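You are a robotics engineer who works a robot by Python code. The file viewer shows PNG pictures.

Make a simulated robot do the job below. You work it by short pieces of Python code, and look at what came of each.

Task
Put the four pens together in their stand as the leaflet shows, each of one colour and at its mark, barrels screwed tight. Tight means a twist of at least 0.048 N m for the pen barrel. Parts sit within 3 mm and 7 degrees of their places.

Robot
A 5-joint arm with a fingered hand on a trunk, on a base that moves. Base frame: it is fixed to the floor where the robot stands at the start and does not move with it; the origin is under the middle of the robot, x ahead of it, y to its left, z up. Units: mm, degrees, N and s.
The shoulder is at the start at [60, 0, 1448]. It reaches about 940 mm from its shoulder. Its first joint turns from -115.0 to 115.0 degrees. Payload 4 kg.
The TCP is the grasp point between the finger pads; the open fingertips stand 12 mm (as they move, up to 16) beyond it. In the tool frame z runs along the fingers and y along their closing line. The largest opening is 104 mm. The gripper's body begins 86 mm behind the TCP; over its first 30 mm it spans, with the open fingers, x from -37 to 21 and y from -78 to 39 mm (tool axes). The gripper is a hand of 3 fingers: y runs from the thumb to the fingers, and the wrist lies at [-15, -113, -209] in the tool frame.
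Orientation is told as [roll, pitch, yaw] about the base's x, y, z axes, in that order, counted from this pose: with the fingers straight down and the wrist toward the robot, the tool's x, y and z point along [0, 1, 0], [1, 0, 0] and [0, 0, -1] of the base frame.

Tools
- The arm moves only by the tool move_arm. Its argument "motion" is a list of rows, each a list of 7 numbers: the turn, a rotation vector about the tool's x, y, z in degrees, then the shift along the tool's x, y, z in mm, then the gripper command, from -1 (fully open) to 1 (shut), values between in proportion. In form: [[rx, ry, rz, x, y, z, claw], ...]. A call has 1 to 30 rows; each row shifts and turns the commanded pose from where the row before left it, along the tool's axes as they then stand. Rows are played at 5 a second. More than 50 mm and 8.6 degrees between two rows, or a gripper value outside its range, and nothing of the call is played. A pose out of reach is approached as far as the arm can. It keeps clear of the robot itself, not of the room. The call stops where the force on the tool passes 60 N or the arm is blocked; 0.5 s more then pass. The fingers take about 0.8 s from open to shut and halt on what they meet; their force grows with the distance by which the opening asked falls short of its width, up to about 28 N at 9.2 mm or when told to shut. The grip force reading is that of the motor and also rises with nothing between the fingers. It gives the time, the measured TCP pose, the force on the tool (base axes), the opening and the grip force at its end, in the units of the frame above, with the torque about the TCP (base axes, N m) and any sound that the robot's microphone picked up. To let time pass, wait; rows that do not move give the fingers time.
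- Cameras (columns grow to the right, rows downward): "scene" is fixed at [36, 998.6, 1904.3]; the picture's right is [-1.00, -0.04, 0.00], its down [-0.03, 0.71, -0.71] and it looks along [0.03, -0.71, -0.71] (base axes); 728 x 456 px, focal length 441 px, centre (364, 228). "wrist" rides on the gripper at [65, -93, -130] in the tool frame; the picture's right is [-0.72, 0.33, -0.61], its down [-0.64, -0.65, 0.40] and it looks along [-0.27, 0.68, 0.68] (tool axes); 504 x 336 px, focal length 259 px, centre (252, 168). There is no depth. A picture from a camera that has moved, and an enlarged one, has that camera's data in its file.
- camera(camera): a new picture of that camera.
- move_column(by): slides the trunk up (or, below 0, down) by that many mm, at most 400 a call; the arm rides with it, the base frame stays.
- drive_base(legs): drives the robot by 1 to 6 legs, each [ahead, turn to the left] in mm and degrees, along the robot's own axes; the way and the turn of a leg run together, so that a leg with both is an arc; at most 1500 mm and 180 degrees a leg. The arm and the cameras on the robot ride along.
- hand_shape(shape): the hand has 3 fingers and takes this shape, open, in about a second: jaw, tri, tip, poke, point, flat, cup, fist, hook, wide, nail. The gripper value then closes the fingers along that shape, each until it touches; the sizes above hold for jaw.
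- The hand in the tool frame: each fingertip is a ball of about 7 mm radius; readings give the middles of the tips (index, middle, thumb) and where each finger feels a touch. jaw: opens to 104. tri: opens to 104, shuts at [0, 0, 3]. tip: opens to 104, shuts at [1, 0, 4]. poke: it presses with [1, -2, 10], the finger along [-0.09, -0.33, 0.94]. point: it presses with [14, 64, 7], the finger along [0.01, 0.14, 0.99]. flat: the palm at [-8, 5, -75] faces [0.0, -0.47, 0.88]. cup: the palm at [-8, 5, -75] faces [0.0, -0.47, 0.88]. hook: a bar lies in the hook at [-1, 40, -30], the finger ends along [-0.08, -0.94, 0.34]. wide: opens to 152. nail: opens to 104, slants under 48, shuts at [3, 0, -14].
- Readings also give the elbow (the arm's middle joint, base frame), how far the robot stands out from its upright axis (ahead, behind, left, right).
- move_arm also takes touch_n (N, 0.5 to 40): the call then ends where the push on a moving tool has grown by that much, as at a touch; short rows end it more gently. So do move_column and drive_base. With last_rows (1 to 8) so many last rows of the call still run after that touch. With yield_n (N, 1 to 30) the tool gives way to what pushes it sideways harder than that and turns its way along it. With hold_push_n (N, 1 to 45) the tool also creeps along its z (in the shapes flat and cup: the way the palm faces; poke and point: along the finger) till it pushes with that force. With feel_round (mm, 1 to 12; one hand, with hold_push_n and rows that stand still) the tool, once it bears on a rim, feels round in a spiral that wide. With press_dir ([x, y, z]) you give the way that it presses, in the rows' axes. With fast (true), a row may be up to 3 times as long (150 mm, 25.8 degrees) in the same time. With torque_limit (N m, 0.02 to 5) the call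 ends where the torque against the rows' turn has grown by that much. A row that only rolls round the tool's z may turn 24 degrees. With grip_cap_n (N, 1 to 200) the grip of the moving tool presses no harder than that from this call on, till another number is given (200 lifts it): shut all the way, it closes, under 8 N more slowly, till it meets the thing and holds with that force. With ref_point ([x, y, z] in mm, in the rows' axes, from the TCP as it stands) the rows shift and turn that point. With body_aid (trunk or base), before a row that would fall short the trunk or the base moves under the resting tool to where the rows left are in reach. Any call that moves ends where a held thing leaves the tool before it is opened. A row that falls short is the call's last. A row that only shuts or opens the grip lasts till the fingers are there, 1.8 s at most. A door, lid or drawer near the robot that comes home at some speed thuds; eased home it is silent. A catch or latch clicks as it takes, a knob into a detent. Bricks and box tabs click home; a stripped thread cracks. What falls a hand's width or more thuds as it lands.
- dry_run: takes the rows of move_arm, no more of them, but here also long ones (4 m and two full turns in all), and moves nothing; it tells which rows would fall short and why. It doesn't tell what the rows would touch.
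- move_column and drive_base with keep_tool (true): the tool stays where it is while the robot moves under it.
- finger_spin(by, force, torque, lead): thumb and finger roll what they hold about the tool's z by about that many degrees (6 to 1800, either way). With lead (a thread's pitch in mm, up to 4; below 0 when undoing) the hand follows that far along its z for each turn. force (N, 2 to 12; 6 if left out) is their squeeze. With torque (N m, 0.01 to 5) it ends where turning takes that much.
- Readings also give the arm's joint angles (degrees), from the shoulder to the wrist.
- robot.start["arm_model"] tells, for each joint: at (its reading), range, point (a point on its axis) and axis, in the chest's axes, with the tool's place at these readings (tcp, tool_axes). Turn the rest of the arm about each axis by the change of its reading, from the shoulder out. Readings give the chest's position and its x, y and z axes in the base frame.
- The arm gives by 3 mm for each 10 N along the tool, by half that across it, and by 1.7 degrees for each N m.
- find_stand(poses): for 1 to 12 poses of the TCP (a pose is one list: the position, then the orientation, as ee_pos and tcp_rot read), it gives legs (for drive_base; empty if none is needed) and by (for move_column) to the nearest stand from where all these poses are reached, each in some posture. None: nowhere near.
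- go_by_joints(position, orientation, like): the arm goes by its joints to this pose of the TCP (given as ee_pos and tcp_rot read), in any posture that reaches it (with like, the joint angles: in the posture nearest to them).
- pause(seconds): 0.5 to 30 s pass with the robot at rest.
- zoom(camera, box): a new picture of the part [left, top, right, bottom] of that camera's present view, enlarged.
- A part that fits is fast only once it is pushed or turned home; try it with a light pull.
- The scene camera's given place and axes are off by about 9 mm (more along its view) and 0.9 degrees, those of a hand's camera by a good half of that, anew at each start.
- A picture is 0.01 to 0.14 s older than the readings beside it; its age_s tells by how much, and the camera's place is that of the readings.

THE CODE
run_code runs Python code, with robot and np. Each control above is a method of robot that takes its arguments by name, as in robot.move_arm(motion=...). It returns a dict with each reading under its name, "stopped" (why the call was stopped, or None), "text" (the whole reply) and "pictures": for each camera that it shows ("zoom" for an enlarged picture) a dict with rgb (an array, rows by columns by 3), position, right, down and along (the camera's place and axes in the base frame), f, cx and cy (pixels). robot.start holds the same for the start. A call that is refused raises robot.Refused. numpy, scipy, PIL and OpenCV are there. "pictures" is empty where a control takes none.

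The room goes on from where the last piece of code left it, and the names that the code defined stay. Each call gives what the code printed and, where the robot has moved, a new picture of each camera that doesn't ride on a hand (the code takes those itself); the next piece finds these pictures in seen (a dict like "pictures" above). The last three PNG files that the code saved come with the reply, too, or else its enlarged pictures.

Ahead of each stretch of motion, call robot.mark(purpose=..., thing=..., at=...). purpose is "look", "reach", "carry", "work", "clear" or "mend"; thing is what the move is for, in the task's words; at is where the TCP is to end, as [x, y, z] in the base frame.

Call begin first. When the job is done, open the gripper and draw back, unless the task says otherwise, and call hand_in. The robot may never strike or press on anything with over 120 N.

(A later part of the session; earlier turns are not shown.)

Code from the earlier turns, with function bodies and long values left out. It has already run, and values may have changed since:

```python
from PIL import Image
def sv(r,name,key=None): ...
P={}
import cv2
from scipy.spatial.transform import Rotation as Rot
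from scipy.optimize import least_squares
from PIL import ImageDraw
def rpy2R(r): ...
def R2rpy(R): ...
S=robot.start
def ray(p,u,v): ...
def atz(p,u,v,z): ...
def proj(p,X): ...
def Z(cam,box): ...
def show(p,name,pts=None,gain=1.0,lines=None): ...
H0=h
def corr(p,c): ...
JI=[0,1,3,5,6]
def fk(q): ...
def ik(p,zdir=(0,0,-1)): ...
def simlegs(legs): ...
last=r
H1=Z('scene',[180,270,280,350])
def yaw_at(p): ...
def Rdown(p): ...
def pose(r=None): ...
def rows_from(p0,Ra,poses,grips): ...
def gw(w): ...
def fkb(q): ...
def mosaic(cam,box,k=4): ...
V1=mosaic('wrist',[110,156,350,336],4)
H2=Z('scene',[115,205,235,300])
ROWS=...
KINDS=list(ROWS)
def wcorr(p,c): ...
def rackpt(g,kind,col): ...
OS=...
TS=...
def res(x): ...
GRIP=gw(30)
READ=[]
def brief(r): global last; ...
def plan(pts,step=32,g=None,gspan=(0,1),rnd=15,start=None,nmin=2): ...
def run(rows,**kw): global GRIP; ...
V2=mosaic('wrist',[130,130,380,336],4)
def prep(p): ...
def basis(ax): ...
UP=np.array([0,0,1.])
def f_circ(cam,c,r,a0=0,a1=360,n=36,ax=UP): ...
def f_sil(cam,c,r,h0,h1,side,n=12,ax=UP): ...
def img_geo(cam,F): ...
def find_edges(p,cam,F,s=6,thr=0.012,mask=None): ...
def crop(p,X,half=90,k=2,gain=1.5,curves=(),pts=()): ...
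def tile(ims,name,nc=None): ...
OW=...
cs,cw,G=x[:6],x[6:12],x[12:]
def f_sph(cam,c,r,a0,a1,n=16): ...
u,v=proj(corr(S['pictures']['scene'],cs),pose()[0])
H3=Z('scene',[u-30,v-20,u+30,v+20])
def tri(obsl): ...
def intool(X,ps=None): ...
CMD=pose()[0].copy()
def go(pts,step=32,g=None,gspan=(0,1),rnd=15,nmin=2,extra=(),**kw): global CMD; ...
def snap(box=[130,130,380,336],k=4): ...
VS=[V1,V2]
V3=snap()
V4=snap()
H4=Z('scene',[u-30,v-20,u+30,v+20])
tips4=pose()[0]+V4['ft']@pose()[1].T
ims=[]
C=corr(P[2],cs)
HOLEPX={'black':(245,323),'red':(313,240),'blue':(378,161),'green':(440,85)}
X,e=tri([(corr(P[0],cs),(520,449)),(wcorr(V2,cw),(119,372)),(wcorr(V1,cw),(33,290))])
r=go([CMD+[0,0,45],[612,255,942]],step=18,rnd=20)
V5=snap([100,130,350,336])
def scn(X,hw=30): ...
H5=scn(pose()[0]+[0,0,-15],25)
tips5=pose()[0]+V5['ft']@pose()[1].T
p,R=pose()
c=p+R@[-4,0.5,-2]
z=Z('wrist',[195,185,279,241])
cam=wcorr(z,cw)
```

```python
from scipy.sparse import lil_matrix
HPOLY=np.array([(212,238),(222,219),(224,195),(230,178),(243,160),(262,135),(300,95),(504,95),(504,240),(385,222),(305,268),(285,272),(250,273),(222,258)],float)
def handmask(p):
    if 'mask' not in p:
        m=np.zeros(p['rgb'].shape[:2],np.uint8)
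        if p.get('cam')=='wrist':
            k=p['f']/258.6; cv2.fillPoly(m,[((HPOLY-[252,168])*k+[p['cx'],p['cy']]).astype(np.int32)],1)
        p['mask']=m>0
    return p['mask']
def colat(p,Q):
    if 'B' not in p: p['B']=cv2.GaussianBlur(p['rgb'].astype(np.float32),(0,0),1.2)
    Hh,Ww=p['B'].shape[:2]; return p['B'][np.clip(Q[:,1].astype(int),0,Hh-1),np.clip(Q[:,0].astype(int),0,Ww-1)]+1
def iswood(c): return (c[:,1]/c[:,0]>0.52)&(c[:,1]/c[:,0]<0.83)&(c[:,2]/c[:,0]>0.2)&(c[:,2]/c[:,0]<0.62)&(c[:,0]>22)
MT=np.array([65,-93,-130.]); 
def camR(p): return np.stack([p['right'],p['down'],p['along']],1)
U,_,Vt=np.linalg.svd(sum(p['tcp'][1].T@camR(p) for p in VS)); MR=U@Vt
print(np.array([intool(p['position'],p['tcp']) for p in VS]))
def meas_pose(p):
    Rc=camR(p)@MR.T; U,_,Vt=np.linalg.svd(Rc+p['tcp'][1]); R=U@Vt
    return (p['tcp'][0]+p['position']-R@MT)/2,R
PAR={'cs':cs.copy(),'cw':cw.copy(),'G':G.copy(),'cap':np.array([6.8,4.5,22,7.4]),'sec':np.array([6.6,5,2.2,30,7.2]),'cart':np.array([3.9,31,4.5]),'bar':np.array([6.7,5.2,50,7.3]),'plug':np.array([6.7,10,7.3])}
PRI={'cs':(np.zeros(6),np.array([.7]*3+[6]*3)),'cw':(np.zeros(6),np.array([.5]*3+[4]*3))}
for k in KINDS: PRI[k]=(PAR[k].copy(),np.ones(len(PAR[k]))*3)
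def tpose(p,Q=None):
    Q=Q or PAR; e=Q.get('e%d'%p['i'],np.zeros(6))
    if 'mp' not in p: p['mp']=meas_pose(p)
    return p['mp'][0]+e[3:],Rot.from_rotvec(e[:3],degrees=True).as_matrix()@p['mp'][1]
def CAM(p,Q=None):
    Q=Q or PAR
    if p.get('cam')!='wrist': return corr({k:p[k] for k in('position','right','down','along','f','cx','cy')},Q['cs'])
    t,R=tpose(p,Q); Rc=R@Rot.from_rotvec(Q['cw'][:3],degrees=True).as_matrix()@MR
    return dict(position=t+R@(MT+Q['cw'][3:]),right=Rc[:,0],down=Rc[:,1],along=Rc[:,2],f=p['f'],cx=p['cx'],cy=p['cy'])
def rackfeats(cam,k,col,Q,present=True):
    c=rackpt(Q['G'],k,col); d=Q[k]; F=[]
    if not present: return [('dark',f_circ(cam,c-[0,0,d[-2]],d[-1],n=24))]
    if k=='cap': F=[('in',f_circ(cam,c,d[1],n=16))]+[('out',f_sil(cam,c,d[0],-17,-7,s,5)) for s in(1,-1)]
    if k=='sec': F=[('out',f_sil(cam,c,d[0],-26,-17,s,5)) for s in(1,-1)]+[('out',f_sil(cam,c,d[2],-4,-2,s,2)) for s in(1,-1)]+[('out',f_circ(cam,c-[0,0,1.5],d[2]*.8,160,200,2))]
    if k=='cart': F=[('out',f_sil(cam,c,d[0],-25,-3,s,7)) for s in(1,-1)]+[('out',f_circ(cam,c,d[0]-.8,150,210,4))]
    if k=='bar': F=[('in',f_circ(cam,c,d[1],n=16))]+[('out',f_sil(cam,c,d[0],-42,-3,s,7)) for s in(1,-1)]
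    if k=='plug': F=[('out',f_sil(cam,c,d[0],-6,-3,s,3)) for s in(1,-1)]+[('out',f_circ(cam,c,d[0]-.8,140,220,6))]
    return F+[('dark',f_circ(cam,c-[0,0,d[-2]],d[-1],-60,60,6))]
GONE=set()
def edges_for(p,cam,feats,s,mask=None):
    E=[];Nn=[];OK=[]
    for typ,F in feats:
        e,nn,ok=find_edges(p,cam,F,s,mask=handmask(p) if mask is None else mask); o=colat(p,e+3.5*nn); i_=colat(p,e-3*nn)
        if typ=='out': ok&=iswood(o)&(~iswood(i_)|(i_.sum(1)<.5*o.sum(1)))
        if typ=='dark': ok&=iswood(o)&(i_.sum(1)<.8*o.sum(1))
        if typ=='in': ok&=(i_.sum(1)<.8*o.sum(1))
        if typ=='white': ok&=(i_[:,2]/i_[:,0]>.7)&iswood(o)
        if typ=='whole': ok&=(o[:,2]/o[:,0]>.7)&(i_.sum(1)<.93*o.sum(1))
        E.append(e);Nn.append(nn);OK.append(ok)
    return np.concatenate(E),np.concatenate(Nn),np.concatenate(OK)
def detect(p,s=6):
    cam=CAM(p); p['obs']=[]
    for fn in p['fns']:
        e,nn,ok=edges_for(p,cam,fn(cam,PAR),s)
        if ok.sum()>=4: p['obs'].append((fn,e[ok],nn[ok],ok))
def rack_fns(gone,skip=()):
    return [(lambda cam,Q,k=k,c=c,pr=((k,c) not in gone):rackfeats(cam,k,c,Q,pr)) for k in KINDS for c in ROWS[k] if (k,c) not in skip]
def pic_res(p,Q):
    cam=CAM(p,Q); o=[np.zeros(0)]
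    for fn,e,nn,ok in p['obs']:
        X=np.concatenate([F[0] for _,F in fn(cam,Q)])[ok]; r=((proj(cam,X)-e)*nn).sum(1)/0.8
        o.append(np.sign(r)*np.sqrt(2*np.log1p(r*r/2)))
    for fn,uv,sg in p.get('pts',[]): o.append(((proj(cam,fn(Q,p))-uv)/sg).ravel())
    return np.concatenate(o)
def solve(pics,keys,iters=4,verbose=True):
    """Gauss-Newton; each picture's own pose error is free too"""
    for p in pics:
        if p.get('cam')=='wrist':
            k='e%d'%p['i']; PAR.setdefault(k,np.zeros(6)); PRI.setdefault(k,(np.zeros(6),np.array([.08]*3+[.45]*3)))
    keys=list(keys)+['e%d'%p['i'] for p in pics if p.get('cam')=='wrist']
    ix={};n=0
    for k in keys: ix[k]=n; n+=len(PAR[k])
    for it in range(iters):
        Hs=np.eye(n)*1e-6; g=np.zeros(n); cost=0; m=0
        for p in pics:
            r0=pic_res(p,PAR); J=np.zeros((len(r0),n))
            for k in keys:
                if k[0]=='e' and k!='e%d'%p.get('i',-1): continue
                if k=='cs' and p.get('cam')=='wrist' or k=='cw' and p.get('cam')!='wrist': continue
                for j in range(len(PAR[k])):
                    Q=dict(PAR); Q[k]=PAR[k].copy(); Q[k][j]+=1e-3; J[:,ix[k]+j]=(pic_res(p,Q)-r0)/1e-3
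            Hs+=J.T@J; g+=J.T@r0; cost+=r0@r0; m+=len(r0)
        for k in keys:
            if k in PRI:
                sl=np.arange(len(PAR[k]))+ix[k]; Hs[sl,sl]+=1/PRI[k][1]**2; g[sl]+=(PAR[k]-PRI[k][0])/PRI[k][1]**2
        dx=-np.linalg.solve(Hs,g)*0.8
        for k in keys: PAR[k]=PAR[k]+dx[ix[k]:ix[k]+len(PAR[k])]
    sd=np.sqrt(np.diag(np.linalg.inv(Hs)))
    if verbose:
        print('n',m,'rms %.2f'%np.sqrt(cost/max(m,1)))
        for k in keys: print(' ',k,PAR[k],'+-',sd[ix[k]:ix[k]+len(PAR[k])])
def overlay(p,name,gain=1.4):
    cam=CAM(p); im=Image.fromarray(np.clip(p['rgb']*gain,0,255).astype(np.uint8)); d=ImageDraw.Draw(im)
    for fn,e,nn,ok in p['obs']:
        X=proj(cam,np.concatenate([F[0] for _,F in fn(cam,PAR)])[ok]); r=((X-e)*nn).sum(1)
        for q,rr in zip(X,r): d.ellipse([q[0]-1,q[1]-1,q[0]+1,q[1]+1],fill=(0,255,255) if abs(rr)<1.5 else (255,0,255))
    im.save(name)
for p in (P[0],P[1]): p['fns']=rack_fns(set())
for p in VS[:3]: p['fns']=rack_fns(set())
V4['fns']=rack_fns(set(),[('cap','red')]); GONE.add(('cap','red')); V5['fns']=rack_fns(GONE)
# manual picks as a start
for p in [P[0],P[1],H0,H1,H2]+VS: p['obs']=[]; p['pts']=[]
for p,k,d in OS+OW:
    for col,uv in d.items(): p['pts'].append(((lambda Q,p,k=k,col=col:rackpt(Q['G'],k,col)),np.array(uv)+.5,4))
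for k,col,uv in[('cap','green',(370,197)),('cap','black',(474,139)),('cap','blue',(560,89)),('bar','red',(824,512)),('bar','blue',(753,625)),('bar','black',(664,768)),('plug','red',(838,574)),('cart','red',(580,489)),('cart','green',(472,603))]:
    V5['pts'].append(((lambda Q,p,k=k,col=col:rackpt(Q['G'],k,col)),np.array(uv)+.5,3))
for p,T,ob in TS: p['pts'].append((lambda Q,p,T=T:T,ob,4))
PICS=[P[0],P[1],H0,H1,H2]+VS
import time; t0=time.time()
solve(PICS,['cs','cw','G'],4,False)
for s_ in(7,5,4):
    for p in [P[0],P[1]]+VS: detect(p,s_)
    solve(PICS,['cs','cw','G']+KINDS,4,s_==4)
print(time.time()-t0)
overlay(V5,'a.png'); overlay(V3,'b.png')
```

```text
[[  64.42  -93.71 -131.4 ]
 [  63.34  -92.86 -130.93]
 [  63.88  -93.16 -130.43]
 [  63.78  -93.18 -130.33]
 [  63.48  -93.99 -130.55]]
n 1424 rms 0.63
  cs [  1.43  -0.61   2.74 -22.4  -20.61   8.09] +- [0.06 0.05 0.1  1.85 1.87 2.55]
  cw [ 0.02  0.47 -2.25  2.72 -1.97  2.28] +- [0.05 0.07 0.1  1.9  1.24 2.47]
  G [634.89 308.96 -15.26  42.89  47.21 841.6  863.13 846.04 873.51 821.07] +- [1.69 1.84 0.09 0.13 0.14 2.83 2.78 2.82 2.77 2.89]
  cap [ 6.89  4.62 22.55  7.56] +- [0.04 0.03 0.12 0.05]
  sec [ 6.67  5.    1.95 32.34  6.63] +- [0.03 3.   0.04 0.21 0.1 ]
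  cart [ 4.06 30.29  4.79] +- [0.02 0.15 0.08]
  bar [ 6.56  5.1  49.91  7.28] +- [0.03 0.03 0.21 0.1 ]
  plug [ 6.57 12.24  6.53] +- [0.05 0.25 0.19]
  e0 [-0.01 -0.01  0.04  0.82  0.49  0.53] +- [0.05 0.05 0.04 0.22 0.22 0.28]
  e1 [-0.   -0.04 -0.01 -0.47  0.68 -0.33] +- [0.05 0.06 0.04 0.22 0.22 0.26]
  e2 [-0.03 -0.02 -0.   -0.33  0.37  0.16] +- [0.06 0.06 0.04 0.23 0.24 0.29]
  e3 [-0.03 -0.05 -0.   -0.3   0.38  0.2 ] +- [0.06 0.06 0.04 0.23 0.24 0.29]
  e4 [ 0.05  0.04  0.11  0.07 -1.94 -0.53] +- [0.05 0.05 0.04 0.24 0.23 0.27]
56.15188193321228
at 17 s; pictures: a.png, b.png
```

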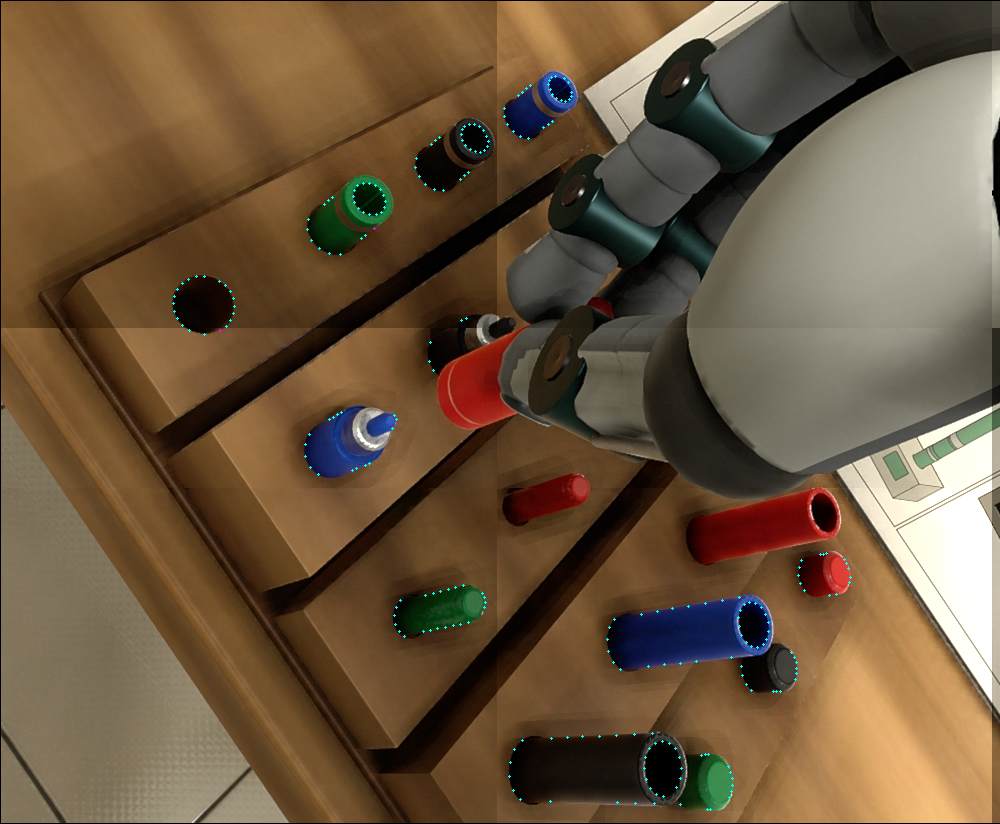

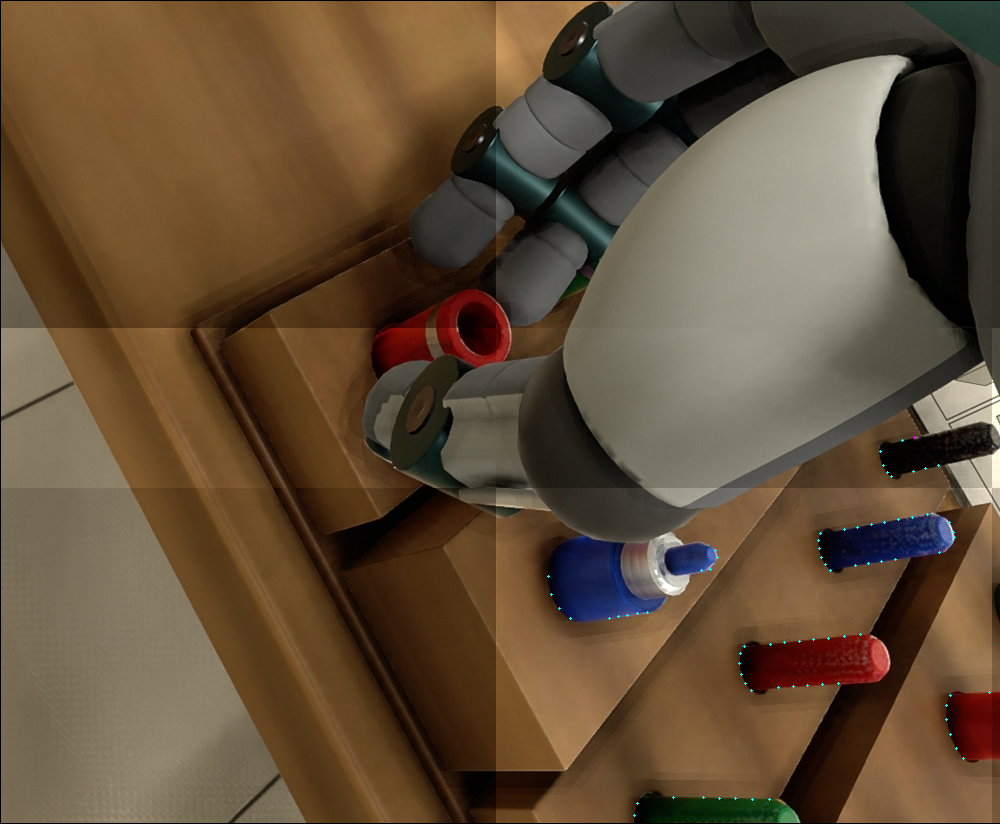

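```python
for p in VS: PRI['e%d'%p['i']]=(np.zeros(6),np.array([.12]*3+[1.3]*3))
solve(PICS,['cs','cw','G']+KINDS,5)
for p in VS:
    t,R=tpose(p); print(p['i'],'seen',t,R2rpy(R),'read',p['tcp'][0],'cmd',p.get('cmd'))
for r in READ: 
    pf,Rf=fkb(np.array(r['joint angles'])); print(np.array(r['ee_pos'])-pf,np.array(r['tcp_rot'])-R2rpy(Rf),r['chest position'])
```

```text
n 1424 rms 0.67
  cs [  1.54  -0.53   2.88 -23.49 -22.65  10.8 ] +- [0.06 0.05 0.1  1.92 1.99 2.78]
  cw [ 0.08  0.61 -2.37  3.3  -2.11  1.93] +- [0.07 0.08 0.11 2.29 1.56 2.87]
  G [634.52 310.11 -15.07  42.87  47.26 841.58 863.07 845.79 873.24 820.5 ] +- [2.1  2.19 0.09 0.17 0.19 3.41 3.34 3.4  3.31 3.49]
  cap [ 6.89  4.62 22.62  7.57] +- [0.04 0.03 0.14 0.05]
  sec [ 6.66  5.    1.94 32.45  6.63] +- [0.04 3.   0.04 0.22 0.1 ]
  cart [ 4.06 30.36  4.81] +- [0.02 0.17 0.08]
  bar [ 6.57  5.1  50.03  7.3 ] +- [0.03 0.03 0.25 0.1 ]
  plug [ 6.56 12.23  6.56] +- [0.05 0.26 0.19]
  e0 [-0.04 -0.01  0.08  0.9   0.42  0.59] +- [0.07 0.07 0.06 0.59 0.59 0.62]
  e1 [-0.02 -0.08  0.02 -0.52  0.78 -0.36] +- [0.07 0.08 0.06 0.58 0.59 0.62]
  e2 [-0.02 -0.05  0.02 -0.5   0.62  0.31] +- [0.08 0.08 0.06 0.59 0.6  0.65]
  e3 [-0.03 -0.07  0.02 -0.47  0.63  0.35] +- [0.08 0.08 0.06 0.59 0.6  0.65]
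  e4 [ 0.06  0.03  0.17  0.1  -2.19 -0.53] +- [0.06 0.07 0.06 0.6  0.59 0.61]
0 seen [628.33 278.17 950.66] [-0.06  0.05  6.6 ] read [627.8 278.1 949.4] cmd None
1 seen [633.21 298.09 868.63] [ 0.08 -0.01  8.81] read [633.5 298.1 868.5] cmd None
2 seen [627.29 300.93 847.61] [0.06 0.07 9.31] read [627.8 300.9 847.1] cmd [627.84 299.94 846.2 ]
3 seen [627.42 300.9  847.71] [0.05 0.04 9.31] read [627.9 300.9 847.2] cmd [627.84 299.94 846.2 ]
4 seen [612.7  254.36 944.87] [ 0.19 -0.12  3.08] read [613.  257.3 945.1] cmd [612. 255. 942.]
[-0.38 -0.17  0.15] [ 0.03 -0.01 -0.01] [179.9, 241.5, 1446.9]
[-1.65 -0.23 -0.42] [ 0.03  0.09 -0.01] [179.9, 241.4, 1446.9]
[-0.58 -0.07 -0.21] [ 0.03 -0.01 -0.01] [180.1, 241.5, 1446.9]
[0.53 1.02 0.9 ] [-0.03 -0.01 -0.03] [179.9, 241.4, 1446.9]
at 17 s; pictures: none, as the robot has not moved
```

```python
def pic_res(p,Q):
    cam=CAM(p,Q); o=[np.zeros(0)]
    for fn,e,nn,ok in p['obs']:
        X=np.concatenate([F[0] for _,F in fn(cam,Q)])[ok]; o.append(((proj(cam,X)-e)*nn).sum(1)/0.8)
    for fn,uv,sg in p.get('pts',[]): o.append(((proj(cam,fn(Q,p))-uv)/sg).ravel())
    return np.concatenate(o)
def solve(pics,keys,iters=4,verbose=True,free_e=True):
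    ek=['e%d'%p['i'] for p in pics if p.get('cam')=='wrist'] if free_e else []
    for k in ek: PAR.setdefault(k,np.zeros(6)); PRI.setdefault(k,(np.zeros(6),np.array([.1]*3+[.9]*3)))
    keys=list(keys)+ek; ix={};n=0
    for k in keys: ix[k]=n; n+=len(PAR[k])
    for it in range(iters):
        Hs=np.eye(n)*1e-6; g=np.zeros(n); cost=0; m=0
        for p in pics:
            r0=pic_res(p,PAR); J=np.zeros((len(r0),n))
            for k in keys:
                if k[0]=='e' and k!='e%d'%p.get('i',-1): continue
                if k=='cs' and p.get('cam')=='wrist' or k=='cw' and p.get('cam')!='wrist': continue
                for j in range(len(PAR[k])):
                    Q=dict(PAR); Q[k]=PAR[k].copy(); Q[k][j]+=1e-5; J[:,ix[k]+j]=(pic_res(p,Q)-r0)/1e-5
            w_=1/(1+r0**2/3); Hs+=(J.T*w_)@J; g+=J.T@(w_*r0); cost+=(w_*r0)@r0; m+=len(r0)
        for k in keys:
            if k in PRI:
                sl=np.arange(len(PAR[k]))+ix[k]; Hs[sl,sl]+=1/PRI[k][1]**2; g[sl]+=(PAR[k]-PRI[k][0])/PRI[k][1]**2
        dx=-np.linalg.solve(Hs,g)
        for k in keys: PAR[k]=PAR[k]+dx[ix[k]:ix[k]+len(PAR[k])]
    sd=np.sqrt(np.diag(np.linalg.inv(Hs)))
    if verbose:
        print('n',m,'rms %.2f'%np.sqrt(cost/max(m,1)))
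        for k in keys:
            if verbose==2 or k[0]!='e': print(' ',k,PAR[k],'+-',sd[ix[k]:ix[k]+len(PAR[k])])
for p in VS: PRI['e%d'%p['i']]=(np.zeros(6),np.array([.1]*3+[.9]*3))
for p in [P[0],P[1]]+VS: p['pts']=[]
# fingertips in the wrist pictures (index, middle)
for p,uv in[(V1,[(533,103),(606,164)]),(V2,[(452,224),(518,282)]),(V3,[(447,231),(520,288)])]:
    p['pts'].append((lambda Q,p:tpose(p,Q)[0]+p['ft'][:2]@tpose(p,Q)[1].T,np.array(uv,float),7))
solve(PICS,['cs','cw','G']+KINDS,7,2)
for p in VS:
    t,R=tpose(p); print(p['i'],'seen',t,R2rpy(R),'read',p['tcp'][0],'cmd',p.get('cmd'))
print(intool(rackpt(PAR['G'],'cap','red'),tpose(V3)))
```

```text
n 1346 rms 0.44
  cs [ 0.85 -0.98  0.29 -1.11  2.21 -1.04] +- [0.06 0.04 0.15 2.18 2.09 2.45]
  cw [-0.16 -0.    0.17 -3.3  -4.43 -0.34] +- [0.06 0.07 0.16 1.08 1.22 1.64]
  G [632.3  296.57 -17.88  43.04  47.06 845.01 866.92 850.48 877.98 826.6 ] +- [1.57 1.01 0.15 0.14 0.15 2.06 2.01 2.05 1.99 2.12]
  cap [ 6.89  4.63 22.32  7.55] +- [0.04 0.03 0.11 0.04]
  sec [ 6.66  5.    1.91 32.21  6.56] +- [0.03 3.   0.04 0.2  0.09]
  cart [ 4.06 30.15  4.72] +- [0.02 0.15 0.07]
  bar [ 6.56  5.11 49.42  7.21] +- [0.03 0.03 0.21 0.09]
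  plug [ 6.57 12.25  6.46] +- [0.05 0.24 0.18]
  e0 [ 0.   -0.02  0.    0.4   0.72  0.29] +- [0.06 0.06 0.05 0.4  0.4  0.44]
  e1 [ 0.01 -0.04 -0.03 -0.3   0.31 -0.3 ] +- [0.06 0.07 0.05 0.4  0.41 0.43]
  e2 [-0.02  0.03 -0.01 -0.07  0.11  0.18] +- [0.07 0.07 0.05 0.41 0.42 0.45]
  e3 [-0.03  0.01 -0.01 -0.04  0.11  0.21] +- [0.07 0.07 0.05 0.41 0.42 0.45]
  e4 [ 0.05  0.01  0.04 -0.55 -1.27 -0.64] +- [0.06 0.06 0.05 0.4  0.4  0.44]
0 seen [627.83 278.47 950.36] [-0.03  0.03  6.52] read [627.8 278.1 949.4] cmd None
1 seen [633.43 297.62 868.68] [0.12 0.03 8.77] read [633.5 298.1 868.5] cmd None
2 seen [627.72 300.43 847.48] [0.08 0.14 9.28] read [627.8 300.9 847.1] cmd [627.84 299.94 846.2 ]
3 seen [627.85 300.38 847.57] [0.06 0.13 9.28] read [627.9 300.9 847.2] cmd [627.84 299.94 846.2 ]
4 seen [612.06 255.28 944.76] [ 0.17 -0.14  2.96] read [613.  257.3 945.1] cmd [612. 255. 942.]
[-4.55  3.9   2.46]
at 17 s; pictures: none, as the robot has not moved
```

```python
def tipfn(V,idx): return lambda Q,p:tpose(V,Q)[0]+V['ft'][idx]@tpose(V,Q)[1].T
for H,V,idx,uv,gone in[(H3,V2,[0,1,2],[(286,272),(299,215),(451,226)],set()),(H4,V4,[0,2],[(386,324),(464,291)],set()),(H5,V5,[0,2],[(318,222),(400,190)],GONE)]:
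    H['pts']=[(tipfn(V,idx),np.array(uv,float),4.5)]; H['obs']=[]; H['cam']='scene'
PICS+= [H3,H4,H5]
solve(PICS,['cs','cw','G']+KINDS,4)
print(intool(rackpt(PAR['G'],'cap','red'),tpose(V3)))
# held part: lower end centre (tool frame) and lean
def held(V,Q,key):
    t,R=tpose(V,Q); h=Q[key]; ax=R@np.array([h[3]*np.pi/180,h[4]*np.pi/180,-1]); return t+R@h[:3],ax/np.linalg.norm(ax)
PAR['h']=np.array([0,1,44,-5,0.])
def capfn(V):
    def fn(cam,Q):
        c,ax=held(V,Q,'h'); r=Q['cap'][0]
        return [('any',f_sil(cam,c,r,3,16,1,8,ax)),('any',f_sil(cam,c,r,3,24,-1,10,ax)),('any',f_circ(cam,c+ax*1,r-.3,-60,60,10,ax))]
    return fn
def viewheld(pv,fn,name,half=110,k=2.2):
    ims=[]
    for p,V in pv:
        cam=CAM(p); c,ax=held(V,PAR,'h')
        ims.append(crop(p,proj(cam,c+ax*15),half,k,1.4,curves=[proj(cam,F[0]) for _,F in fn(V)(cam,PAR)]+[proj(cam,f_circ(cam,c+ax*46,6.9,ax=ax)[0])]))
    tile(ims,name)
viewheld([(V5,V5),(H5,V5)],capfn,'a.png')
```

```text
n 1360 rms 0.44
  cs [ 0.85 -0.98  0.25 -0.83  2.33 -0.86] +- [0.06 0.04 0.13 1.95 2.04 2.23]
  cw [-0.16 -0.01  0.2  -3.14 -4.72 -0.81] +- [0.06 0.07 0.13 0.91 0.87 1.27]
  G [631.96 296.6  -17.91  43.02  47.05 845.6  867.5  851.07 878.56 827.2 ] +- [0.97 0.93 0.13 0.11 0.12 1.52 1.49 1.52 1.48 1.57]
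  cap [ 6.89  4.63 22.32  7.55] +- [0.04 0.02 0.11 0.04]
  sec [ 6.66  5.    1.91 32.2   6.56] +- [0.03 3.   0.04 0.19 0.09]
  cart [ 4.06 30.14  4.72] +- [0.02 0.14 0.07]
  bar [ 6.55  5.11 49.4   7.21] +- [0.03 0.03 0.19 0.09]
  plug [ 6.57 12.24  6.45] +- [0.05 0.24 0.18]
[-4.42  3.55  1.93]
at 17 s; pictures: a.png
```

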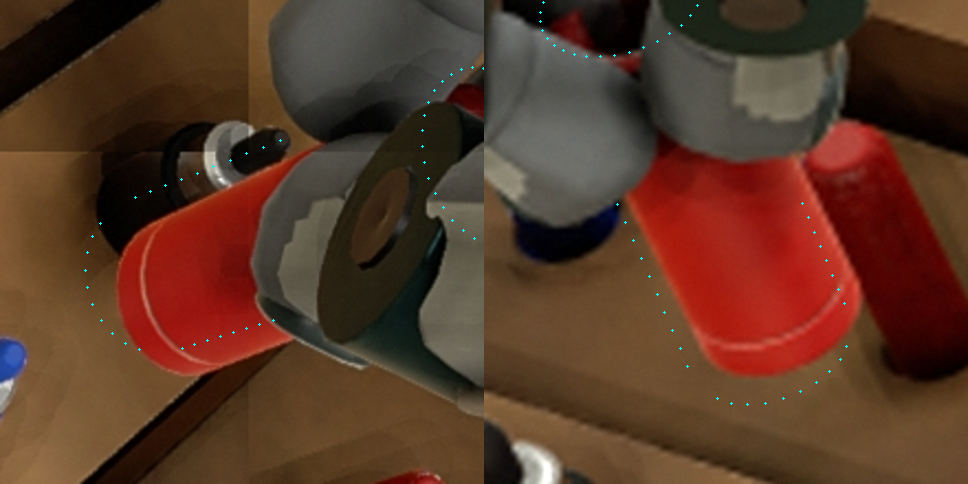

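```python
PAR['h']=np.array([-2,1,41,-2,0.]); PAR['tp']=np.array([6.0])
PRI['tp']=(np.array([6.0]),np.array([.5]))
def capfn(V):
    def fn(cam,Q):
        c,ax=held(V,Q,'h'); r=Q['cap'][0]
        return [('any',f_sil(cam,c,r,5,15,1,8,ax)),('any',f_sil(cam,c,r,5,24,-1,12,ax)),('any',f_circ(cam,c,Q['tp'][0],-55,55,10,ax))]
    return fn
def heldpic(p,V,fn,s):
    q={k:v for k,v in p.items() if k not in('obs','pts','fns','mask')}; q['mask']=np.zeros(p['rgb'].shape[:2],bool); q['fns']=[fn(V)]; q['pts']=[]; detect(q,s); return q
for s_ in (12,8,4):
    qs=[heldpic(V5,V5,capfn,s_),heldpic(H5,V5,capfn,s_)]
    solve(qs,['h','tp'],5,s_==4,free_e=False)
viewheld([(V5,V5),(H5,V5)],capfn,'a.png')
h=PAR['h']; print('axis at fingers',h[:2]+np.radians(h[3:])*(h[2]-3.5))
```

```text
n 43 rms 0.61
  h [-3.53  1.04 43.37 -2.86  0.51] +- [0.23 0.25 0.27 1.08 1.22]
  tp [6.15] +- [0.24]
axis at fingers [-5.52  1.4 ]
at 17 s; pictures: a.png
```

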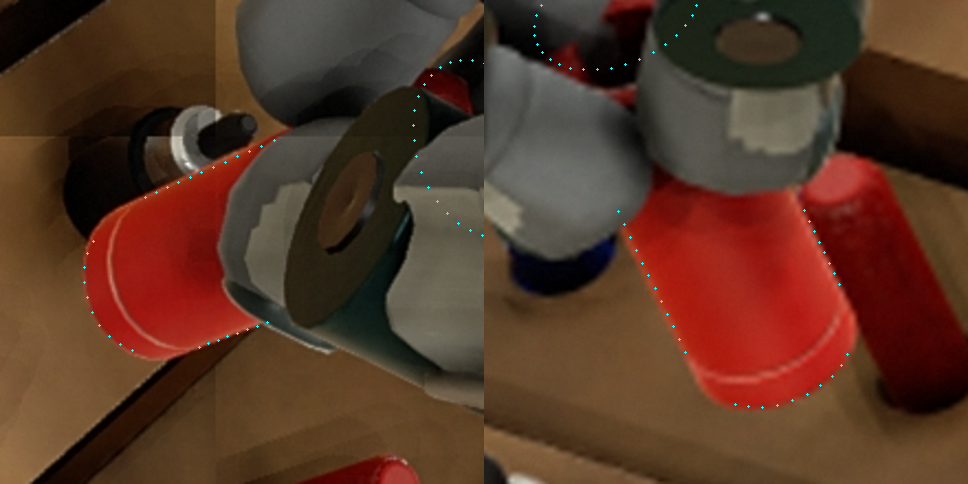

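```python
CH=np.array([179.6,241.4,1446.9])
def ik_part(X,h,q0_=None):
    """tool pose that puts the held part's lower end at X with its axis upright"""
    a=np.array([np.radians(h[3]),np.radians(h[4]),-1]); a/=np.linalg.norm(a)
    def f(x):
        q=np.zeros(7); q[JI]=x; p,R=fkb(q); return np.r_[p+R@h[:3]-X,(R@a-UP)*300]
    r=least_squares(f,[0,90,100,-50,0]); q=np.zeros(7); q[JI]=r.x; return fkb(q)
def Rfor(p,zd):
    """the reachable orientation at TCP p whose z axis is zd"""
    def f(x):
        q=np.zeros(7); q[JI]=x; pp,R=fkb(q); return np.r_[pp-p,(R[:,2]-zd)*300]
    r=least_squares(f,[0,90,100,-50,0]); q=np.zeros(7); q[JI]=r.x; return fkb(q)[1]
print(R2rpy(Rfor(CMD,-UP)),yaw_at(CMD))
CR=Rdown(CMD)
def path(pts,step=32,rnd=15,nmin=2,p0=None):
    Q=[CMD if p0 is None else p0]+[np.array(p,float) for p in pts]; D=[Q[0]]
    for i in range(1,len(Q)-1):
        a=Q[i-1]-Q[i]; b=Q[i+1]-Q[i]; rr=min(rnd,np.linalg.norm(a)*.5,np.linalg.norm(b)*.5)
        A_=Q[i]+a/np.linalg.norm(a)*rr; B_=Q[i]+b/np.linalg.norm(b)*rr
        D+=[(1-u)**2*A_+2*u*(1-u)*Q[i]+u*u*B_ for u in np.linspace(0,1,8)]
    D=np.array(D+[Q[-1]]); L=np.r_[0,np.cumsum(np.linalg.norm(np.diff(D,axis=0),axis=1))]
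    N=max(nmin,int(np.ceil(L[-1]/step*1.35))); u=(np.arange(N)+1)/N; s=0.6*(1-np.cos(np.pi*u))/2+0.4*u
    return np.stack([np.interp(s*L[-1],L,D[:,k]) for k in range(3)],1),s
def go(pts,step=32,g=None,gspan=(0,1),zd=None,zspan=(0,1),rnd=15,nmin=2,extra=(),**kw):
    global CMD,CR
    PP,s=path(pts,step,rnd,nmin); z0=CR[:,2]; z1=z0 if zd is None else np.array(zd,float)
    ramp=lambda sp:np.clip((s-sp[0])/(sp[1]-sp[0]),0,1)
    gs=GRIP+((GRIP if g is None else g)-GRIP)*ramp(gspan); poses=[]
    for p,v in zip(PP,ramp(zspan)):
        z=z0+(z1-z0)*v; poses.append((p,Rfor(p,z/np.linalg.norm(z))))
    r=run(rows_from(CMD,CR,poses,gs)+[[float(x) for x in e] for e in extra],**kw)
    CMD,CR=poses[-1]
    if r['stopped']: CMD=pose()[0].copy()
    print('   cmd',CMD,'err',pose()[0]-CMD,'drot',np.array(r['tcp_rot'])-R2rpy(CR)); return r
r=go([[600,150,942],[588,70,925]],step=32,zd=-UP,rnd=40)
V6=snap([60,130,330,336]); show(V6,'a.png',gain=1.2)
```

```text
[0.   0.   2.92] 3.083209676806587
t 19.5 pos [588.1, 69.6, 928.7] rot [0.1, 0.0, -25.5] F [-0.6, 0.6, -0.4] w 3.1 gf 11.5  
   cmd [588.  70. 925.] err [ 0.1 -0.4  3.7] drot [ 0.1  -0.   -0.07]
at 19 s; pictures: scene, a.png
```

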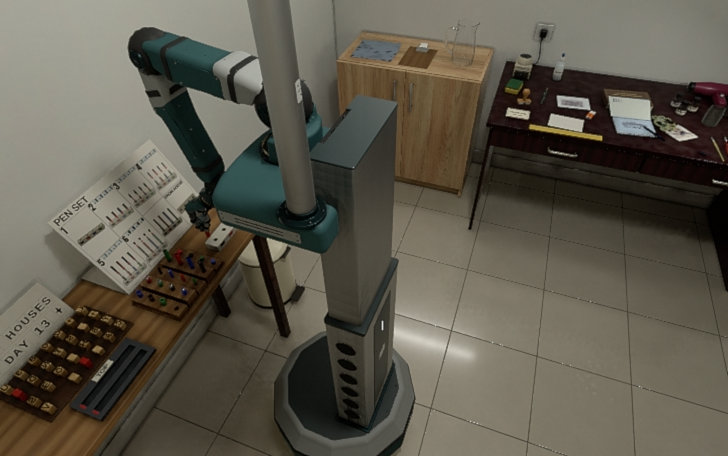

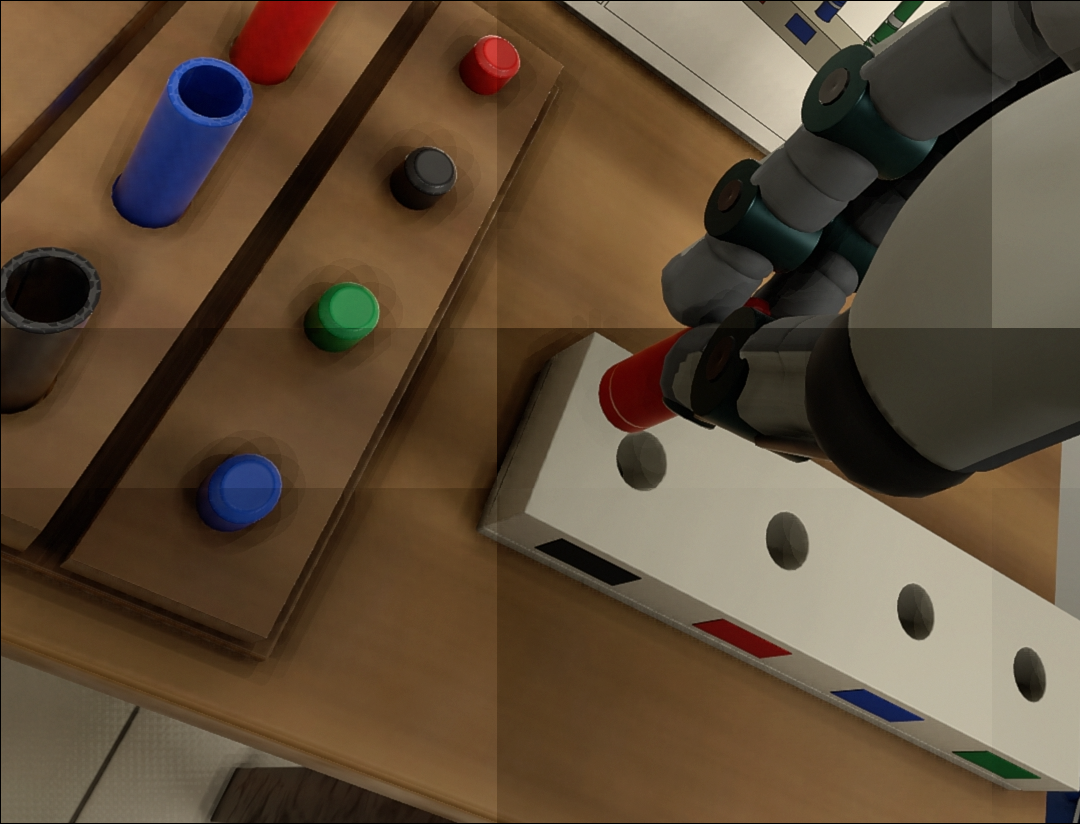

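```python
print(last['fingertips'],last.get('touch'))
SC=['black','red','blue','green']
def sframe(Q):
    s=Q['St']; a=np.radians(s[2]); return np.r_[s[:2],s[4]],np.array([np.cos(a),np.sin(a),0]),np.array([np.sin(a),-np.cos(a),0])
def hole(col,Q=None):
    Q=Q or PAR; o,n,t=sframe(Q); return o+t*Q['St'][3]*SC.index(col)
def f_line(a,b,u,n):
    d=(b-a)/np.linalg.norm(b-a); return a+np.linspace(0,1,n)[:,None]*(b-a),np.tile(u,(n,1)),np.tile(d,(n,1))
def standfeats(cam,Q):
    o,n,t=sframe(Q); fr,bk,en,mw,m0,m1=Q['Sd']; Lh=3*Q['St'][3]; F=[]
    F.append(('white',f_line(o+n*bk-t*(en-3),o+n*bk+t*(Lh+en-3),n,30)))
    for i in range(4):
        c=o+t*Q['St'][3]*i-n*fr
        F+=[('whole2',f_line(c-t*(mw-2)-UP*m0,c+t*(mw-2)-UP*m0,UP,5)),('whole2',f_line(c-t*(mw-2)-UP*m1,c+t*(mw-2)-UP*m1,-UP,5))]
        F+=[('whole2',f_line(c+s*t*mw-UP*(m0+2),c+s*t*mw-UP*(m1-2),s*t,4)) for s in(1,-1)]
    return F
def edges_for(p,cam,feats,s,mask=None):
    E=[];Nn=[];OK=[]
    for typ,F in feats:
        e,nn,ok=find_edges(p,cam,F,s,mask=handmask(p) if mask is None else mask); o=colat(p,e+3.5*nn); i_=colat(p,e-3*nn)
        if typ=='out': ok&=iswood(o)&(~iswood(i_)|(i_.sum(1)<.5*o.sum(1)))
        if typ=='dark': ok&=iswood(o)&(i_.sum(1)<.8*o.sum(1))
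        if typ=='in': ok&=(i_.sum(1)<.8*o.sum(1))
        if typ=='white': ok&=(i_[:,2]/i_[:,0]>.7)&(i_[:,2]/i_[:,0]<1.1)&iswood(o)
        if typ=='whole': ok&=(o[:,2]/o[:,0]>.7)&(i_.sum(1)<.95*o.sum(1))
        if typ=='whole2': ok&=(o[:,2]/o[:,0]>.55)&(i_.min(1)<.6*o.min(1))
        E.append(e);Nn.append(nn);OK.append(ok)
    return np.concatenate(E),np.concatenate(Nn),np.concatenate(OK)
def holefn(col): return lambda cam,Q:[('whole',f_circ(cam,hole(col,Q),Q['St'][5],n=28))]
PAR['St']=np.array([592,26,-18,50,826,7.2]); PAR['Sd']=np.array([20,20,27,13,6,20.])
P[2]['obs']=[]; V6['obs']=[]
P[2]['pts']=[(lambda Q,p,c=c:hole(c,Q),np.array(HOLEPX[c])+.5,1.5) for c in SC]
V6['pts']=[(lambda Q,p,c=c:hole(c,Q),np.array(uv)+.5,1.5) for c,uv in zip(SC,[(641,461),(787,541),(915,611),(1029,674)])]
def sp(Q,a,b,c):
    o,n,t=sframe(Q); return o+n*a+t*b+UP*c
V6['pts']+=[(lambda Q,p:sp(Q,Q['Sd'][1],-Q['Sd'][2],0),np.array([595,332.]),2),(lambda Q,p:sp(Q,-Q['Sd'][0],-Q['Sd'][2],0),np.array([525,513.]),2),
 (lambda Q,p:sp(Q,-Q['Sd'][0],-Q['Sd'][3],-Q['Sd'][4]),np.array([561,538.]),2),(lambda Q,p:sp(Q,-Q['Sd'][0],Q['Sd'][3],-Q['Sd'][4]),np.array([641,578.]),2),(lambda Q,p:sp(Q,-Q['Sd'][0],-Q['Sd'][3],-Q['Sd'][5]),np.array([534,548.]),2)]
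V6['pts']+=[(lambda Q,p,k=k,c=c:rackpt(Q['G'],k,c),np.array(uv,float),3) for k,c,uv in[('bar','blue',(210,90)),('bar','black',(50,288)),('plug','blue',(249,485)),('plug','green',(350,308)),('plug','red',(496,57))]]
PICS+=[P[2],V6]
solve(PICS,['cs','cw','G','St','Sd'],4,False)
V6['fns']=rack_fns(GONE)+[standfeats]+[holefn(c) for c in SC]; P[2]['fns']=[standfeats]+[holefn(c) for c in SC]
V6['pts']=V6['pts'][4:6]; P[2]['pts']=[]
for s_ in(6,4):
    detect(V6,s_); detect(P[2],s_); solve(PICS,['cs','cw','G','St','Sd']+KINDS,3,2 if s_==4 else False)
overlay(V6,'a.png',1.2)
print(intool(rackpt(PAR['G'],'cap','red'),tpose(V3)), tpose(V6)[0])
```

```text
[[8.2, 3.0, 2.8], [-9.3, 10.5, 4.7], [-0.4, -9.0, 3.0]] [[3.3, 1.1, 3.8], [-8.3, 7.2, 4.0], [-1.4, -3.8, 3.1]]
n 1808 rms 0.44
  cs [ 0.82 -0.99  0.26 -1.14  2.94 -1.11] +- [0.04 0.04 0.11 1.78 1.84 2.01]
  cw [-0.17 -0.05  0.2  -3.05 -4.71 -0.71] +- [0.05 0.06 0.12 0.8  0.84 1.17]
  G [632.01 296.54 -17.92  43.04  47.05 845.67 867.59 851.2  878.71 827.38] +- [0.88 0.86 0.11 0.1  0.11 1.4  1.37 1.39 1.35 1.44]
  St [591.67  25.45 -17.97  50.04 826.95   7.43] +- [0.97 1.31 0.12 0.12 1.46 0.03]
  Sd [25.17 24.99 24.79 12.11  3.77 18.01] +- [0.08 0.09 0.39 0.07 0.14 0.14]
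  cap [ 6.89  4.63 22.32  7.55] +- [0.03 0.02 0.1  0.04]
  sec [ 6.66  5.    1.91 32.18  6.56] +- [0.03 3.   0.04 0.18 0.09]
  cart [ 4.06 30.13  4.72] +- [0.02 0.13 0.07]
  bar [ 6.59  5.16 49.39  7.21] +- [0.02 0.02 0.16 0.07]
  plug [ 6.63 11.96  6.67] +- [0.04 0.15 0.09]
  e0 [ 0.01 -0.01 -0.01  0.42  0.71  0.47] +- [0.05 0.06 0.05 0.37 0.37 0.38]
  e1 [ 0.   -0.03 -0.03 -0.27  0.24 -0.15] +- [0.06 0.07 0.05 0.38 0.38 0.39]
  e2 [-0.02  0.03 -0.01 -0.03  0.01  0.33] +- [0.07 0.07 0.05 0.39 0.4  0.41]
  e3 [-0.03  0.01 -0.01 -0.    0.01  0.36] +- [0.07 0.07 0.05 0.39 0.4  0.41]
  e4 [ 0.05  0.02  0.04 -0.55 -1.29 -0.44] +- [0.05 0.05 0.04 0.36 0.36 0.38]
  e5 [-0.03 -0.02  0.02  0.02  0.07 -0.64] +- [0.06 0.06 0.05 0.58 0.48 0.39]
[-4.43  3.58  1.95] [587.92  69.2  928.38]
at 19 s; pictures: a.png
```

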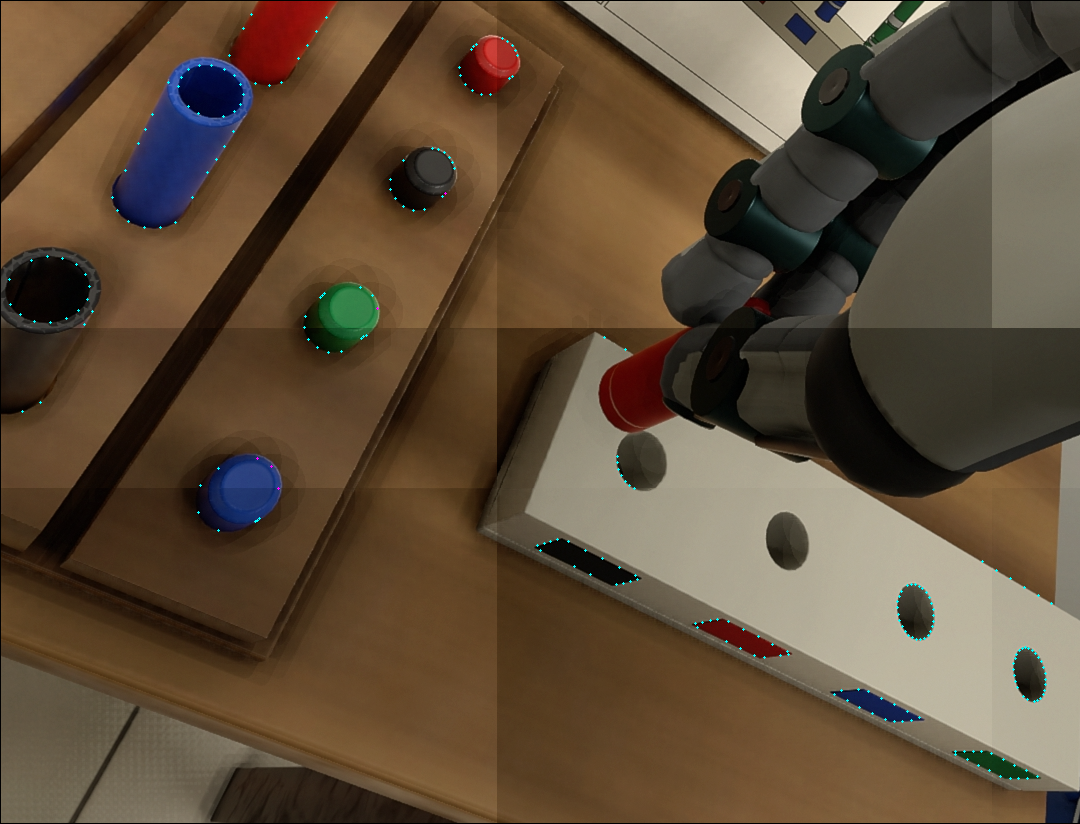

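```python
HPOLY2=np.array([(222,228),(222,195),(235,170),(260,135),(300,95),(504,95),(504,240),(330,246),(292,258),(262,250),(245,244),(225,241)],float)
def handmask(p):
    if 'mask' not in p:
        m=np.zeros(p['rgb'].shape[:2],np.uint8)
        if p.get('cam')=='wrist':
            k=p['f']/258.6; closed=p['ft'][2,1]>-15.5 and p['ft'][0,1]<14.5
            cv2.fillPoly(m,[(((HPOLY2 if closed else HPOLY)-[252,168])*k+[p['cx'],p['cy']]).astype(np.int32)],1)
            if closed: cv2.circle(m,tuple(((np.array([221,227])-[252,168])*k+[p['cx'],p['cy']]).astype(int)),int(13*k),1,-1)
        p['mask']=m>0
    return p['mask']
del V6['mask']; detect(V6,4); solve(PICS,['cs','cw','G','St','Sd'],2,True)
H6=scn(pose()[0]+[0,0,-15],25)
for s_ in (6,4):
    qs=[heldpic(V6,V6,capfn,s_),heldpic(H6,V6,capfn,s_)]
    solve(qs,['h','tp'],4,s_==4,free_e=False)
viewheld([(V6,V6),(H6,V6)],capfn,'a.png')
h=PAR['h']; print('axis at fingers',h[:2]+np.radians(h[3:])*(h[2]-3.5))
```

```text
n 1852 rms 0.43
  cs [ 0.82 -1.    0.26 -1.22  2.95 -1.16] +- [0.04 0.04 0.11 1.69 1.5  1.29]
  cw [-0.17 -0.05  0.2  -3.06 -4.7  -0.7 ] +- [0.05 0.05 0.12 0.71 0.75 1.08]
  G [632.03 296.53 -17.92  43.04  47.05 845.65 867.57 851.19 878.7  827.37] +- [0.68 0.72 0.11 0.04 0.03 1.09 1.09 1.09 1.09 1.09]
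  St [591.7   25.43 -17.97  50.04 826.94   7.46] +- [0.86 0.8  0.12 0.07 1.12 0.02]
  Sd [25.18 24.98 24.8  12.11  3.77 18.02] +- [0.06 0.07 0.38 0.06 0.13 0.13]
n 48 rms 0.51
  h [-4.16  0.5  44.2  -6.95 10.41] +- [0.31 0.47 0.45 2.78 4.4 ]
  tp [6.19] +- [0.35]
axis at fingers [-9.1   7.89]
at 19 s; pictures: a.png
```

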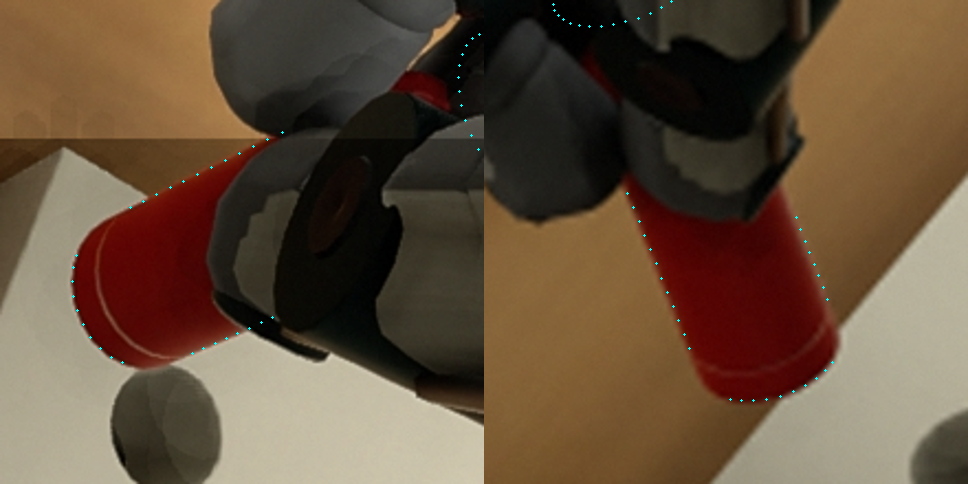

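```python
PAR['h']=np.array([-3.5,1,43.4,-2.5,0.3]); PRI['h']=(PAR['h'].copy(),np.array([3,3,3,1.5,1.5]))
for s_ in (6,4):
    qs=[heldpic(V6,V6,capfn,s_),heldpic(H6,V6,capfn,s_),heldpic(V5,V5,capfn,s_),heldpic(H5,V5,capfn,s_)]
    solve(qs,['h','tp'],4,s_==4,free_e=False)
h=PAR['h'].copy()
OFF=tpose(V6)[0]-CMD; print('off',OFF)
pt,Rt=ik_part(hole('red')+[0,0,7],h); print(pt,R2rpy(Rt))
robot.mark(purpose='carry',thing='red pen cap',at=(pt-[0,0,28]).tolist())
r=go([pt-OFF+[0,8,22],pt-OFF],step=24,zd=Rt[:,2],rnd=20)
V7=snap([130,130,380,336]); V7['fns']=[standfeats]+[holefn(c) for c in SC]; V7['pts']=[]
PAR['e%d'%V7['i']]=np.zeros(6)
for s_ in(12,6,4): detect(V7,s_); solve([V7],[],3,2 if s_==4 else False)
overlay(V7,'a.png',1.2)
c,ax=held(V7,PAR,'h'); print('cap end - hole',c-hole('red'),'axis',ax*57.3,'seen-cmd',tpose(V7)[0]-CMD)
```

```text
n 94 rms 0.86
  h [-3.93  1.25 43.44 -2.03 -0.02] +- [0.14 0.15 0.2  0.57 0.66]
  tp [6.32] +- [0.18]
off [-0.08 -0.8   3.4 ]
[578.28 -16.94 877.21] [ -2.03   0.02 -33.87]
t 21.0 pos [575.2, -15.3, 874.9] rot [-1.9, 0.1, -34.0] F [-0.2, -0.1, -0.3] w 4.1 gf 12.4  
   cmd [578.36 -16.14 873.81] err [-3.16  0.84  1.09] drot [ 0.13  0.08 -0.23]
n 139 rms 0.49
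  e6 [-0.04 -0.12  0.05  1.21 -0.52 -0.6 ] +- [0.06 0.08 0.03 0.08 0.06 0.13]
cap end - hole [-1.33  0.58  5.47] axis [-0.14 -0.1  57.3 ] seen-cmd [-1.51 -0.3   1.88]
at 21 s; pictures: scene, a.png
```

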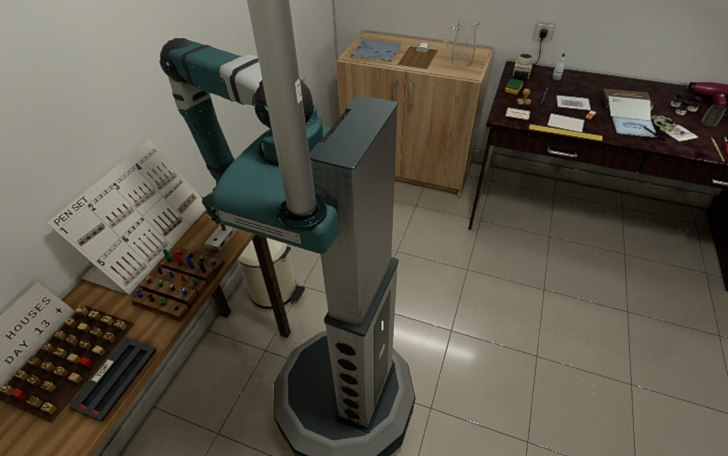

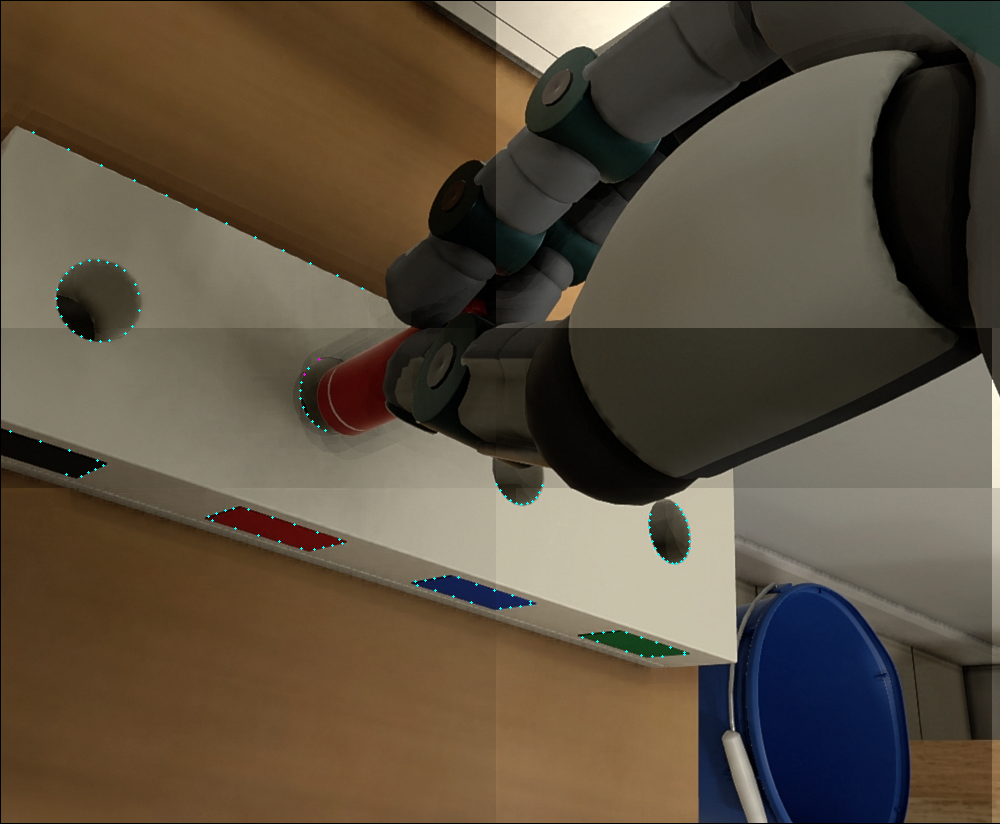

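```python
PRI['h']=(PAR['h'].copy(),np.array([.5,.5,.2,1.,1.]))
for s_ in (6,4): qs=[heldpic(V7,V7,capfn,s_)]; solve(qs,['h'],4,s_==4,free_e=False)
c,ax=held(V7,PAR,'h'); d=c-hole('red'); print('cap end - hole',d,'axis',ax*57.3)
def msg(r):
    L=[l for l in r['text'].split('\n') if not l.startswith(('time','ee_pos','tcp_rot','contact_force','gripper_width','finger_force','shape','joint','elbow','trunk','robot x','stands','chest'))]; print('   ',' | '.join(L))
r=go([CMD-[d[0],d[1],2.5],CMD-[d[0],d[1],d[2]+12]],step=4,rnd=1,touch_n=4); msg(r)
V8=snap([170,170,296,254]); show(V8,'a.png',gain=1.3)
```

```text
n 27 rms 0.82
  h [-4.48  0.47 43.56 -1.38  0.92] +- [0.11 0.14 0.19 0.58 0.85]
cap end - hole [-2.29  0.56  5.37] axis [ 1.   -0.08 57.29]
t 22.6 pos [578.8, -16.3, 860.5] rot [-1.9, 0.0, -34.0] F [-1.0, 0.8, 0.7] w 4.1 gf 11.9  
   cmd [580.64 -16.7  856.45] err [-1.84  0.4   4.05] drot [ 0.13 -0.03 -0.35]
    torque: [-0.01, 0.05, -0.05] | fingertips: [[8.6, 3.9, 3.1], [-10.1, 10.4, 3.9], [-0.5, -8.6, 1.4]] | touch: [[2.0, 1.3, 3.1], [-8.0, 7.3, 4.1], [-2.4, -4.7, 3.5]]
at 23 s; pictures: scene, a.png
```

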